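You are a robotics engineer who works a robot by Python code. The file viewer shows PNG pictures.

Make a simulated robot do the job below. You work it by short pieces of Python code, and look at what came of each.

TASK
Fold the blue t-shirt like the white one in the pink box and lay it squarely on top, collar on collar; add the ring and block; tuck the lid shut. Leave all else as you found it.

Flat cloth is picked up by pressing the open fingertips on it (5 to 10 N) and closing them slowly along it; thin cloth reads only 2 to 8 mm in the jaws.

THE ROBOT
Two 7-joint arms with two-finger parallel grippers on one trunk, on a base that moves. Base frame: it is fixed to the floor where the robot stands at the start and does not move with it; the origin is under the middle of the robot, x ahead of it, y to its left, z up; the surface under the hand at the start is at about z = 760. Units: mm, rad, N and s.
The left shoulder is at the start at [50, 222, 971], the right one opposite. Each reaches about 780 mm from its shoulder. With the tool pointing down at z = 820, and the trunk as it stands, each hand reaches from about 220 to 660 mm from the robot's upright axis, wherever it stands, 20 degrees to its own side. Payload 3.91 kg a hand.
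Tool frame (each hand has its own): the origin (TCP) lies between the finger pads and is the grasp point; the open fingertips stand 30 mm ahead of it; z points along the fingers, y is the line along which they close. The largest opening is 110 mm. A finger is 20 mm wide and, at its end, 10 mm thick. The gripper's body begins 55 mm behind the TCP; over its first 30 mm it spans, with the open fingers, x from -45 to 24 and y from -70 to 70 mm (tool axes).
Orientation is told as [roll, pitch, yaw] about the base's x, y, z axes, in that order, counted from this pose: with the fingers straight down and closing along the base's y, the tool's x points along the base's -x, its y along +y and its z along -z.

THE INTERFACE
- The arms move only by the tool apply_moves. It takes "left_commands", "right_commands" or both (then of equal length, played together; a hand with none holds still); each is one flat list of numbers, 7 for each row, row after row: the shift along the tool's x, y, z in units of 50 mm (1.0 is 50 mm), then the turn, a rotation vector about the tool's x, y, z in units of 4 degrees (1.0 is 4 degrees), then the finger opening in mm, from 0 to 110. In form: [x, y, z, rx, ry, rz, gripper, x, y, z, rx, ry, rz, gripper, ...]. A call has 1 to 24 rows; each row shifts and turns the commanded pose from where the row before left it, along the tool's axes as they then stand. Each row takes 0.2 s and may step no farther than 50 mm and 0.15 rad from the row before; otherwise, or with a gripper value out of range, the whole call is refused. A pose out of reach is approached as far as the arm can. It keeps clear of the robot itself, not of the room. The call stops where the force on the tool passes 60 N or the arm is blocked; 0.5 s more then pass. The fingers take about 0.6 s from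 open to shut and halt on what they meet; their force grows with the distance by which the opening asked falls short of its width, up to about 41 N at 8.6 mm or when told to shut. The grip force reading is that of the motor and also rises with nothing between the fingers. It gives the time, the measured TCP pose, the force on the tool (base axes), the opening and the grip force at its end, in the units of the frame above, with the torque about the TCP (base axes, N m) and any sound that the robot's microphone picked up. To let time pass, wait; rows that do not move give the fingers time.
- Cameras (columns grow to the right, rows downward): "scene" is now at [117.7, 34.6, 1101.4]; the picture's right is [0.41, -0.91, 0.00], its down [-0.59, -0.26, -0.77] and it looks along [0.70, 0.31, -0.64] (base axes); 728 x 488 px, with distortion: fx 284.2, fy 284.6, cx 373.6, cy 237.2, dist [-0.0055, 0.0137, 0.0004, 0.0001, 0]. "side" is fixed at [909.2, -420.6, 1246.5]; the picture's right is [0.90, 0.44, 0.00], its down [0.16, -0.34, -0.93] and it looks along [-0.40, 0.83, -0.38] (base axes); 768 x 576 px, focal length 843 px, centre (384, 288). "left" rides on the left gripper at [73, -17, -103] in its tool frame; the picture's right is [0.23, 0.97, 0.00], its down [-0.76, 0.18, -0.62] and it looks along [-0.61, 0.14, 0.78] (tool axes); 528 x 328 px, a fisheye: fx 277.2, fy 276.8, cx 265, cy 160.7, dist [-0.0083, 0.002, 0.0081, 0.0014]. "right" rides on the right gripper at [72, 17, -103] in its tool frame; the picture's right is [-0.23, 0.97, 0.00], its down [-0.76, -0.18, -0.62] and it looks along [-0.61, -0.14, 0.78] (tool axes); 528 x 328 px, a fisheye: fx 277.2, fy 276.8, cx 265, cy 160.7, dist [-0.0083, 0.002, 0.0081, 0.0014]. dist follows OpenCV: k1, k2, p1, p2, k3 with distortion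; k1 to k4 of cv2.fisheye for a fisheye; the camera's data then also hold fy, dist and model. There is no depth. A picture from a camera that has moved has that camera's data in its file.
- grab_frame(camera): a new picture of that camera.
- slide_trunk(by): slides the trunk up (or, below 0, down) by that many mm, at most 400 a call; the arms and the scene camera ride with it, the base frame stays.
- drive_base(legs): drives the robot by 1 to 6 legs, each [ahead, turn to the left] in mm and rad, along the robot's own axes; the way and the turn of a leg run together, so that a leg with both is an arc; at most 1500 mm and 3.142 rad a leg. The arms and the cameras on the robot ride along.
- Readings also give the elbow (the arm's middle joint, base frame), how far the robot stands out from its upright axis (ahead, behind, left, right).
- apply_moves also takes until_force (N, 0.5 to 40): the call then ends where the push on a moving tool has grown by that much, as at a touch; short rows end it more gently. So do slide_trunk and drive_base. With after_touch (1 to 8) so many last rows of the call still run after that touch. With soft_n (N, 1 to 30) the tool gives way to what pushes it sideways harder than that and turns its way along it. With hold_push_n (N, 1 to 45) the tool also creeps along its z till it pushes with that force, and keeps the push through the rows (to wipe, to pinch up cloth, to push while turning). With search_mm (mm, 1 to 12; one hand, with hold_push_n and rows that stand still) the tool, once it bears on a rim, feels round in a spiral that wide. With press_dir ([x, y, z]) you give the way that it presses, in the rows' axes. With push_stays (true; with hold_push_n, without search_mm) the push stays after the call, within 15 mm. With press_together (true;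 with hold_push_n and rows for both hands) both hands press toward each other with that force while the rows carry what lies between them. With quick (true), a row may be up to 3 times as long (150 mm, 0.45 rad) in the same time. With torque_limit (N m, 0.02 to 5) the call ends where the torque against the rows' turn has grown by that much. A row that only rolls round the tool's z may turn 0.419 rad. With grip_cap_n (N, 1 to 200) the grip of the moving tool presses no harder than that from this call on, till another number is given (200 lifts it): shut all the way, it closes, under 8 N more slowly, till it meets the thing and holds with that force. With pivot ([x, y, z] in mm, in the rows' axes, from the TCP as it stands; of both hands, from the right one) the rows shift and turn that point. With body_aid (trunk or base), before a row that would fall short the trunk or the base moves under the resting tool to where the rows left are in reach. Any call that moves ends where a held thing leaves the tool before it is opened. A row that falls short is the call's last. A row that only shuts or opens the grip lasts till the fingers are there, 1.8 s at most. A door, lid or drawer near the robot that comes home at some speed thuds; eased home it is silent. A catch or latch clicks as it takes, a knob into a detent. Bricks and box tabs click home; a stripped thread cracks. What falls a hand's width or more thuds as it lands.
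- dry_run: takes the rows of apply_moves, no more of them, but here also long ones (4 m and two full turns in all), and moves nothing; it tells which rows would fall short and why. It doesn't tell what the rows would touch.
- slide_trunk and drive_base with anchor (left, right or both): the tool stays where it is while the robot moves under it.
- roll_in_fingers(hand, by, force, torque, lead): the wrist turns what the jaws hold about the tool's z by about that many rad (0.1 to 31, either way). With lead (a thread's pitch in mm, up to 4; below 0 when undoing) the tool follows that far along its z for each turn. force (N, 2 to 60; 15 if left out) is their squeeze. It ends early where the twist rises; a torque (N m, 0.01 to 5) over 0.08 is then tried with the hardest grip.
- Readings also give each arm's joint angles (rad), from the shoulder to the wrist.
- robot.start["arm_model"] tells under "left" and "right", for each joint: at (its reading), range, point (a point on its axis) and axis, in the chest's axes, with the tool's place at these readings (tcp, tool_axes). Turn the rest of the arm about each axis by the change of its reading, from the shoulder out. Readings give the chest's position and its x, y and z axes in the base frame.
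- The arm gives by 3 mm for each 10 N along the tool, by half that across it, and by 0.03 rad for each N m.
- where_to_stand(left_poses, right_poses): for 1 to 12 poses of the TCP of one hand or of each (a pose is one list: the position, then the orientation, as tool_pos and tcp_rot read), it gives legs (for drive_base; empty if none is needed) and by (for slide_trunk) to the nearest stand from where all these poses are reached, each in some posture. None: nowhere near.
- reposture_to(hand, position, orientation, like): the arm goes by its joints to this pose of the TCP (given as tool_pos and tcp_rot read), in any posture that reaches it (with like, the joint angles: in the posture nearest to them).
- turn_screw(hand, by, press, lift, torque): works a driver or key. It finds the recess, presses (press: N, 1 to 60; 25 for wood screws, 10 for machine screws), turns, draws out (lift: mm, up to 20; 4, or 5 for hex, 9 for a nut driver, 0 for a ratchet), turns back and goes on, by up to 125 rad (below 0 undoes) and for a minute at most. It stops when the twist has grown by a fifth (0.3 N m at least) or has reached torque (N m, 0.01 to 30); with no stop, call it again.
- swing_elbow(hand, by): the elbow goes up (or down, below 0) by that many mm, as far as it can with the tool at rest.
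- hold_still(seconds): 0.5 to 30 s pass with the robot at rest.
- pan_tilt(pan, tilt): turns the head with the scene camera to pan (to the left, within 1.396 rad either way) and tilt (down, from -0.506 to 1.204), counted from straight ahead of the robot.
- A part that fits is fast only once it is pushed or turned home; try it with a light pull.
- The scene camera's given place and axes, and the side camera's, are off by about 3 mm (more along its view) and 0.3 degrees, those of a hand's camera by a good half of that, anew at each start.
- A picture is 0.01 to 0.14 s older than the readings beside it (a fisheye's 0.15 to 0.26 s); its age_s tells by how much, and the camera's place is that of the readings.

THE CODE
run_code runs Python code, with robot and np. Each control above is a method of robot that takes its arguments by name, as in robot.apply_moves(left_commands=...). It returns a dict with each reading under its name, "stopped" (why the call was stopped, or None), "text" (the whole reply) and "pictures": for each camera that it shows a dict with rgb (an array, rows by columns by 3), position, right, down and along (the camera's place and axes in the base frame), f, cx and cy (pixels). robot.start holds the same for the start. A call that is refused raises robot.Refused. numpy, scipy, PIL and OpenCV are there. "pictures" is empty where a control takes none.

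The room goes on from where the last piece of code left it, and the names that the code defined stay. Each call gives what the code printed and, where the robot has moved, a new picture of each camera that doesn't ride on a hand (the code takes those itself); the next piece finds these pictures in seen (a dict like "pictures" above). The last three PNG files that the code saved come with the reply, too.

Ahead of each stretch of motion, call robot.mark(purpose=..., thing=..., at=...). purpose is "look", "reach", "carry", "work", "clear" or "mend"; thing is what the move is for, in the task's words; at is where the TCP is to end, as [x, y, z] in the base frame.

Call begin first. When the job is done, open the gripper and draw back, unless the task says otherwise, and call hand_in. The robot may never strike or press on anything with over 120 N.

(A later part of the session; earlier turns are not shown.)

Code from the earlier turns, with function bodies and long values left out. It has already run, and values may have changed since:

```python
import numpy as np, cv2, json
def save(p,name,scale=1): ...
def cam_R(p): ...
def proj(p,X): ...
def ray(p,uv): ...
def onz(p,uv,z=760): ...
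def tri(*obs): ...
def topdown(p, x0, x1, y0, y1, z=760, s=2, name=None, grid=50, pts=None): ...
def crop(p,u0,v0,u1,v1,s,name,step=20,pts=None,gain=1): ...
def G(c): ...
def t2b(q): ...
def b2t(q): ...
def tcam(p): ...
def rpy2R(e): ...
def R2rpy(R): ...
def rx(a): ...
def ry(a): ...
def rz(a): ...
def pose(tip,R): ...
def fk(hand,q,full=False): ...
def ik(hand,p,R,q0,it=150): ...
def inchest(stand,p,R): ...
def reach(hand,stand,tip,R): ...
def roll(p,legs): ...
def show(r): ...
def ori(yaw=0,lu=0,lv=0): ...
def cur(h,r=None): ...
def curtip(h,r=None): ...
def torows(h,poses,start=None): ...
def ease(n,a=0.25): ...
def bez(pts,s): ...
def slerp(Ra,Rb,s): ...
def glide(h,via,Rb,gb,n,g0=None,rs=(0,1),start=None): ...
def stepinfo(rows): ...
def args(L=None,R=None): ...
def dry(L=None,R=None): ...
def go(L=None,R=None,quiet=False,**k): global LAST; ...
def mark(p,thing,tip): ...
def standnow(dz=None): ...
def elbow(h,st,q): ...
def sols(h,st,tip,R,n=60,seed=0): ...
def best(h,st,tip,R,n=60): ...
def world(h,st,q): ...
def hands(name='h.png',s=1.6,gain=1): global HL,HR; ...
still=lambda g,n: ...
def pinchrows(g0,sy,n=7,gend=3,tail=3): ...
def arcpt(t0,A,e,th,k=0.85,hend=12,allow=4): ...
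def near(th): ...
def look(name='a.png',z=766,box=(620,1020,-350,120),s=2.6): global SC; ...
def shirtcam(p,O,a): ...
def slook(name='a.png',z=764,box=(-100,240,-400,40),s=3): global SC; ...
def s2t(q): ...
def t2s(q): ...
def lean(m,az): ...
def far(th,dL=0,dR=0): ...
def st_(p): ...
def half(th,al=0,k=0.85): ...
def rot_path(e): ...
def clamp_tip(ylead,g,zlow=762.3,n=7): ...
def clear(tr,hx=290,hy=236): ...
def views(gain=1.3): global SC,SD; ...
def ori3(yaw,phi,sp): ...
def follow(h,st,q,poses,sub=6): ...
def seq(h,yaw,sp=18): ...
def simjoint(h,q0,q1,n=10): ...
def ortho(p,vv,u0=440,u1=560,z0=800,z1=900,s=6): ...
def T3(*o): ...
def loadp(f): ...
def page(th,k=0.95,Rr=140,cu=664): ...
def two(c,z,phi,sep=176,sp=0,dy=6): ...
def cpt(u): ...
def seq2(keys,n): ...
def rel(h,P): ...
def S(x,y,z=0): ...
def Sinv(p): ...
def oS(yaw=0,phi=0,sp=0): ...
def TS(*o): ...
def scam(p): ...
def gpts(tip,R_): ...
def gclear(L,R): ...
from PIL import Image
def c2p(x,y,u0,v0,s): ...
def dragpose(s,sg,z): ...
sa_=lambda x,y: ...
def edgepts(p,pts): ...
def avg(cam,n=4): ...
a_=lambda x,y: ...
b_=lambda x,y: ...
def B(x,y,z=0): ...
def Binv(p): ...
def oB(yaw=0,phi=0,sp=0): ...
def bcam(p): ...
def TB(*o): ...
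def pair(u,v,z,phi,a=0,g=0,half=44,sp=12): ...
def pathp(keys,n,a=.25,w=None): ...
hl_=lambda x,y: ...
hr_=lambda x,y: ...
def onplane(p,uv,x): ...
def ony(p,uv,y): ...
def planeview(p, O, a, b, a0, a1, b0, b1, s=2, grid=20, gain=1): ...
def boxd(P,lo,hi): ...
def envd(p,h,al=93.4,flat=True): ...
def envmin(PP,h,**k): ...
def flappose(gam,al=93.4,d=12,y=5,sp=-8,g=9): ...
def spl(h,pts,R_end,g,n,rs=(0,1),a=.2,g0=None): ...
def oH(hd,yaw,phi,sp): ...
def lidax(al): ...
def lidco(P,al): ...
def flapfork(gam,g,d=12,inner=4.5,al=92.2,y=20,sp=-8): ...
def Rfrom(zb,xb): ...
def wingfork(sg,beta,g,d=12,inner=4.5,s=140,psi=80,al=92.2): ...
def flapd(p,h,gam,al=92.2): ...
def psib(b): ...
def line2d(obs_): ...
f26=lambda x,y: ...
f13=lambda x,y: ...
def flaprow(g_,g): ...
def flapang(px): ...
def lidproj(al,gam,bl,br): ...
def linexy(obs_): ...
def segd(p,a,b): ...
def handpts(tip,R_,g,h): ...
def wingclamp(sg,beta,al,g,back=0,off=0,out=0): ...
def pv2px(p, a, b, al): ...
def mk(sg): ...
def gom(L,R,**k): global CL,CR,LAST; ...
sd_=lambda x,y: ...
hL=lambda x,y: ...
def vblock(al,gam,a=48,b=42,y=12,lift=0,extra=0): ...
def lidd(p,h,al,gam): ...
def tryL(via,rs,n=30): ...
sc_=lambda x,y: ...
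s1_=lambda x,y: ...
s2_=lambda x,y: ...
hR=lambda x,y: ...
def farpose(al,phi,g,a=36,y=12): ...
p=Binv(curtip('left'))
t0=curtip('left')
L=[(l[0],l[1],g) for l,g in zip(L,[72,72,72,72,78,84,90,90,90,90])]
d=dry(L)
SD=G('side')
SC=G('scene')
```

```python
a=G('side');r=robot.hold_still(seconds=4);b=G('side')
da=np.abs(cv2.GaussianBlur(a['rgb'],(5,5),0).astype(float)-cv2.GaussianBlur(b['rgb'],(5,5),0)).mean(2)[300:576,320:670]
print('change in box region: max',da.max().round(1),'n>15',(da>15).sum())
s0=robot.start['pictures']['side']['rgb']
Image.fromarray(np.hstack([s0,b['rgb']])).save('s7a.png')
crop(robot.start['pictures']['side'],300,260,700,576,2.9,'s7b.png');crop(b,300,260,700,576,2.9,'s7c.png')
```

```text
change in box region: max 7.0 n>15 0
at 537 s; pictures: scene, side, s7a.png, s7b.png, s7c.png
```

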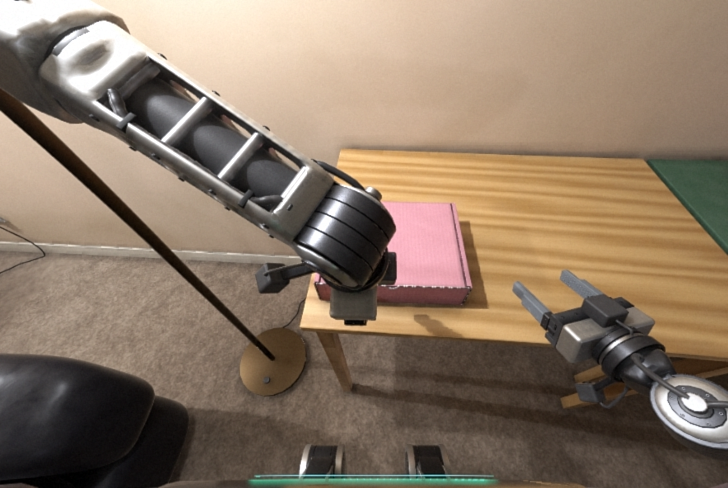

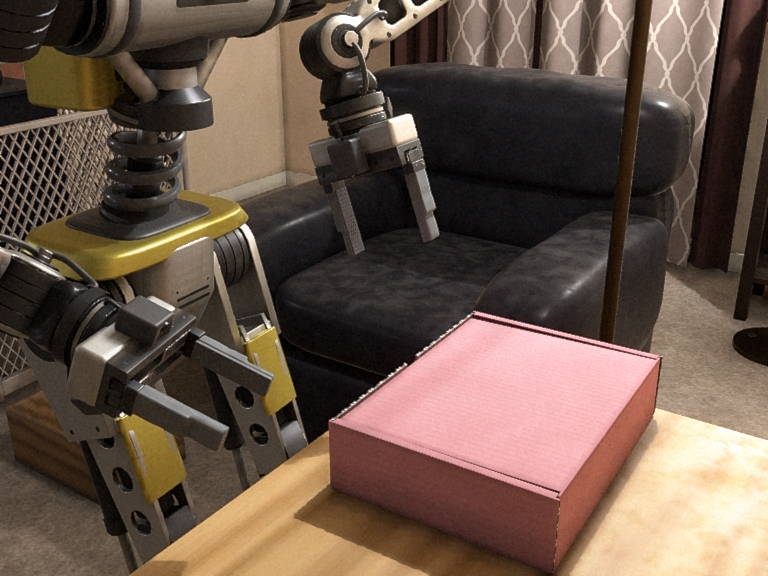

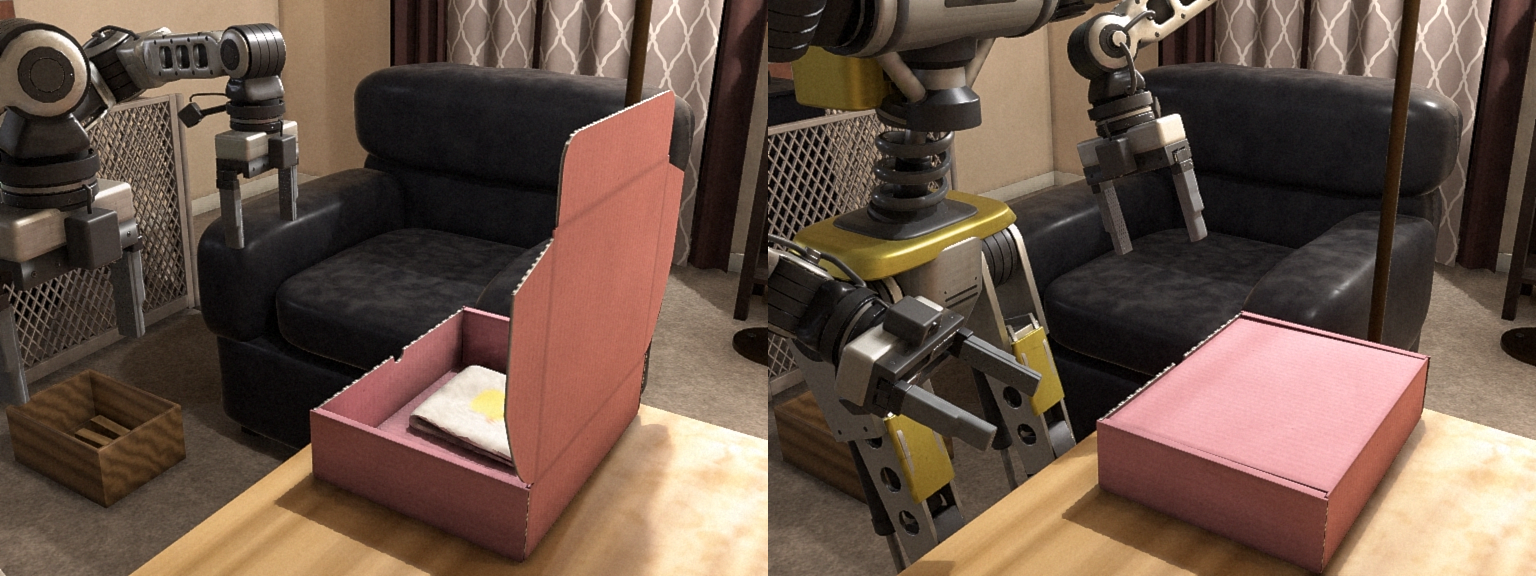

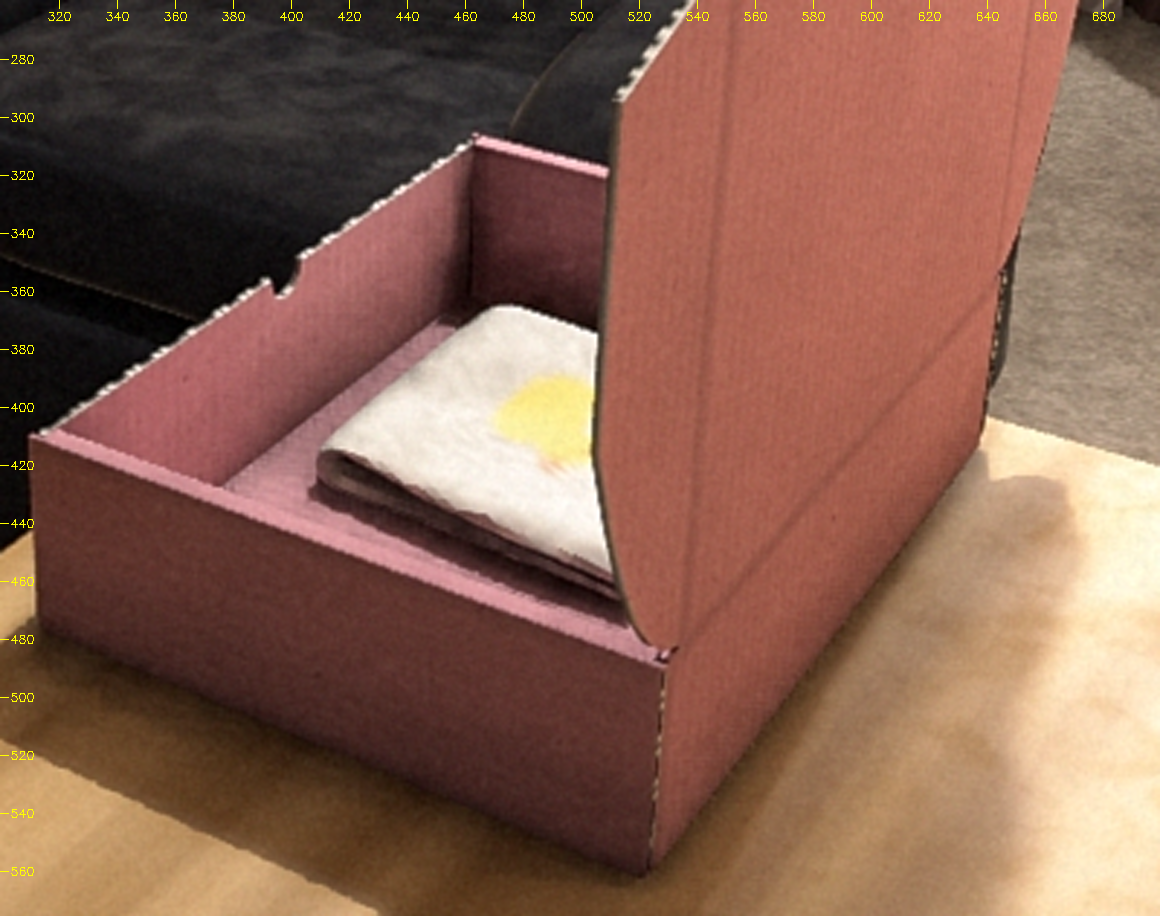

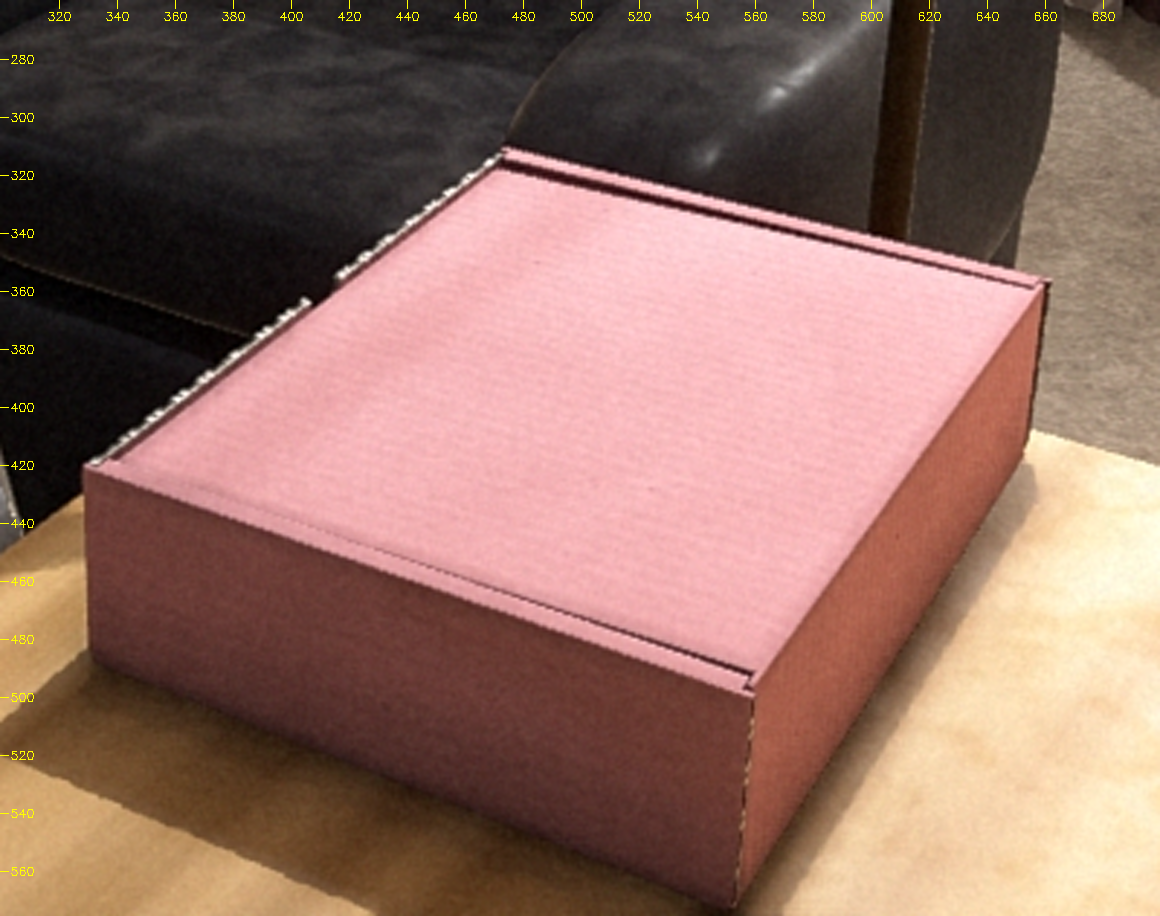

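```python
def onz(p,uv,z):
    q=bcam(p);d=ray(q,[uv])[0];t=(z-q['position'][2])/d[2];return (q['position']+t*d)[:2]
S0=robot.start['pictures']['side']
A=np.array([onz(S0,c2p(*x,300,260,2.9),836) for x in ((30,436),(476,135),(665,664))])
Bn=np.array([onz(b,c2p(*x,300,260,2.9),836) for x in ((84,466),(505,148),(753,694))])
print(A.round(1),Bn.round(1));print('corner shifts',np.linalg.norm(Bn-A,axis=1).round(1),'centre',np.linalg.norm((Bn[1]+Bn[2]-A[1]-A[2])/2).round(1))
an=lambda P:np.degrees(np.arctan2(*(P[1]-P[2])[::-1]));print('turn',round(an(Bn)-an(A),1))
f=lambda p:np.clip(cv2.resize(p['rgb'][330:530,0:220],None,fx=3,fy=3,interpolation=cv2.INTER_CUBIC)*1.6,0,255).astype(np.uint8)
Image.fromarray(np.hstack([f(S0),f(b)])).save('s8a.png')
```

```text
[[ -13.9 -136.4]
 [  -0.8  162.6]
 [ 211.9 -144.2]] [[  11.9 -142.6]
 [  15.6  156.7]
 [ 237.9 -144.4]]
corner shifts [26.6 17.4 26. ] centre 21.4
turn 1.7
at 537 s; pictures: s8a.png
```

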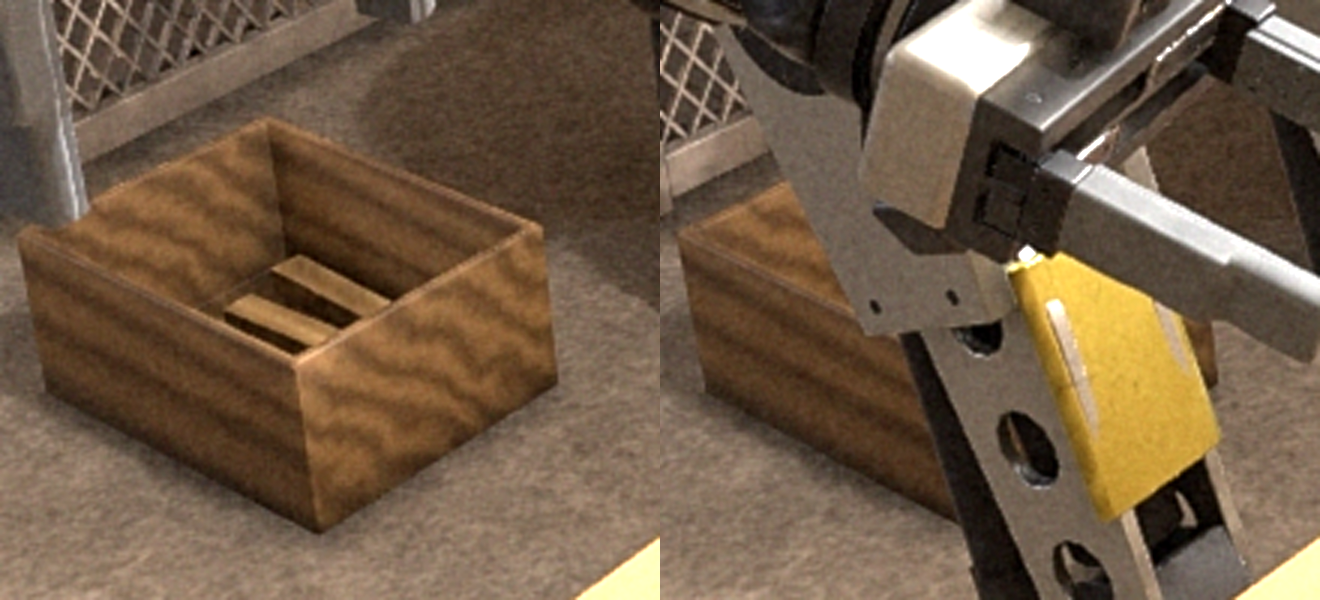

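Request:
hand_in()

```text
Handed in.
```

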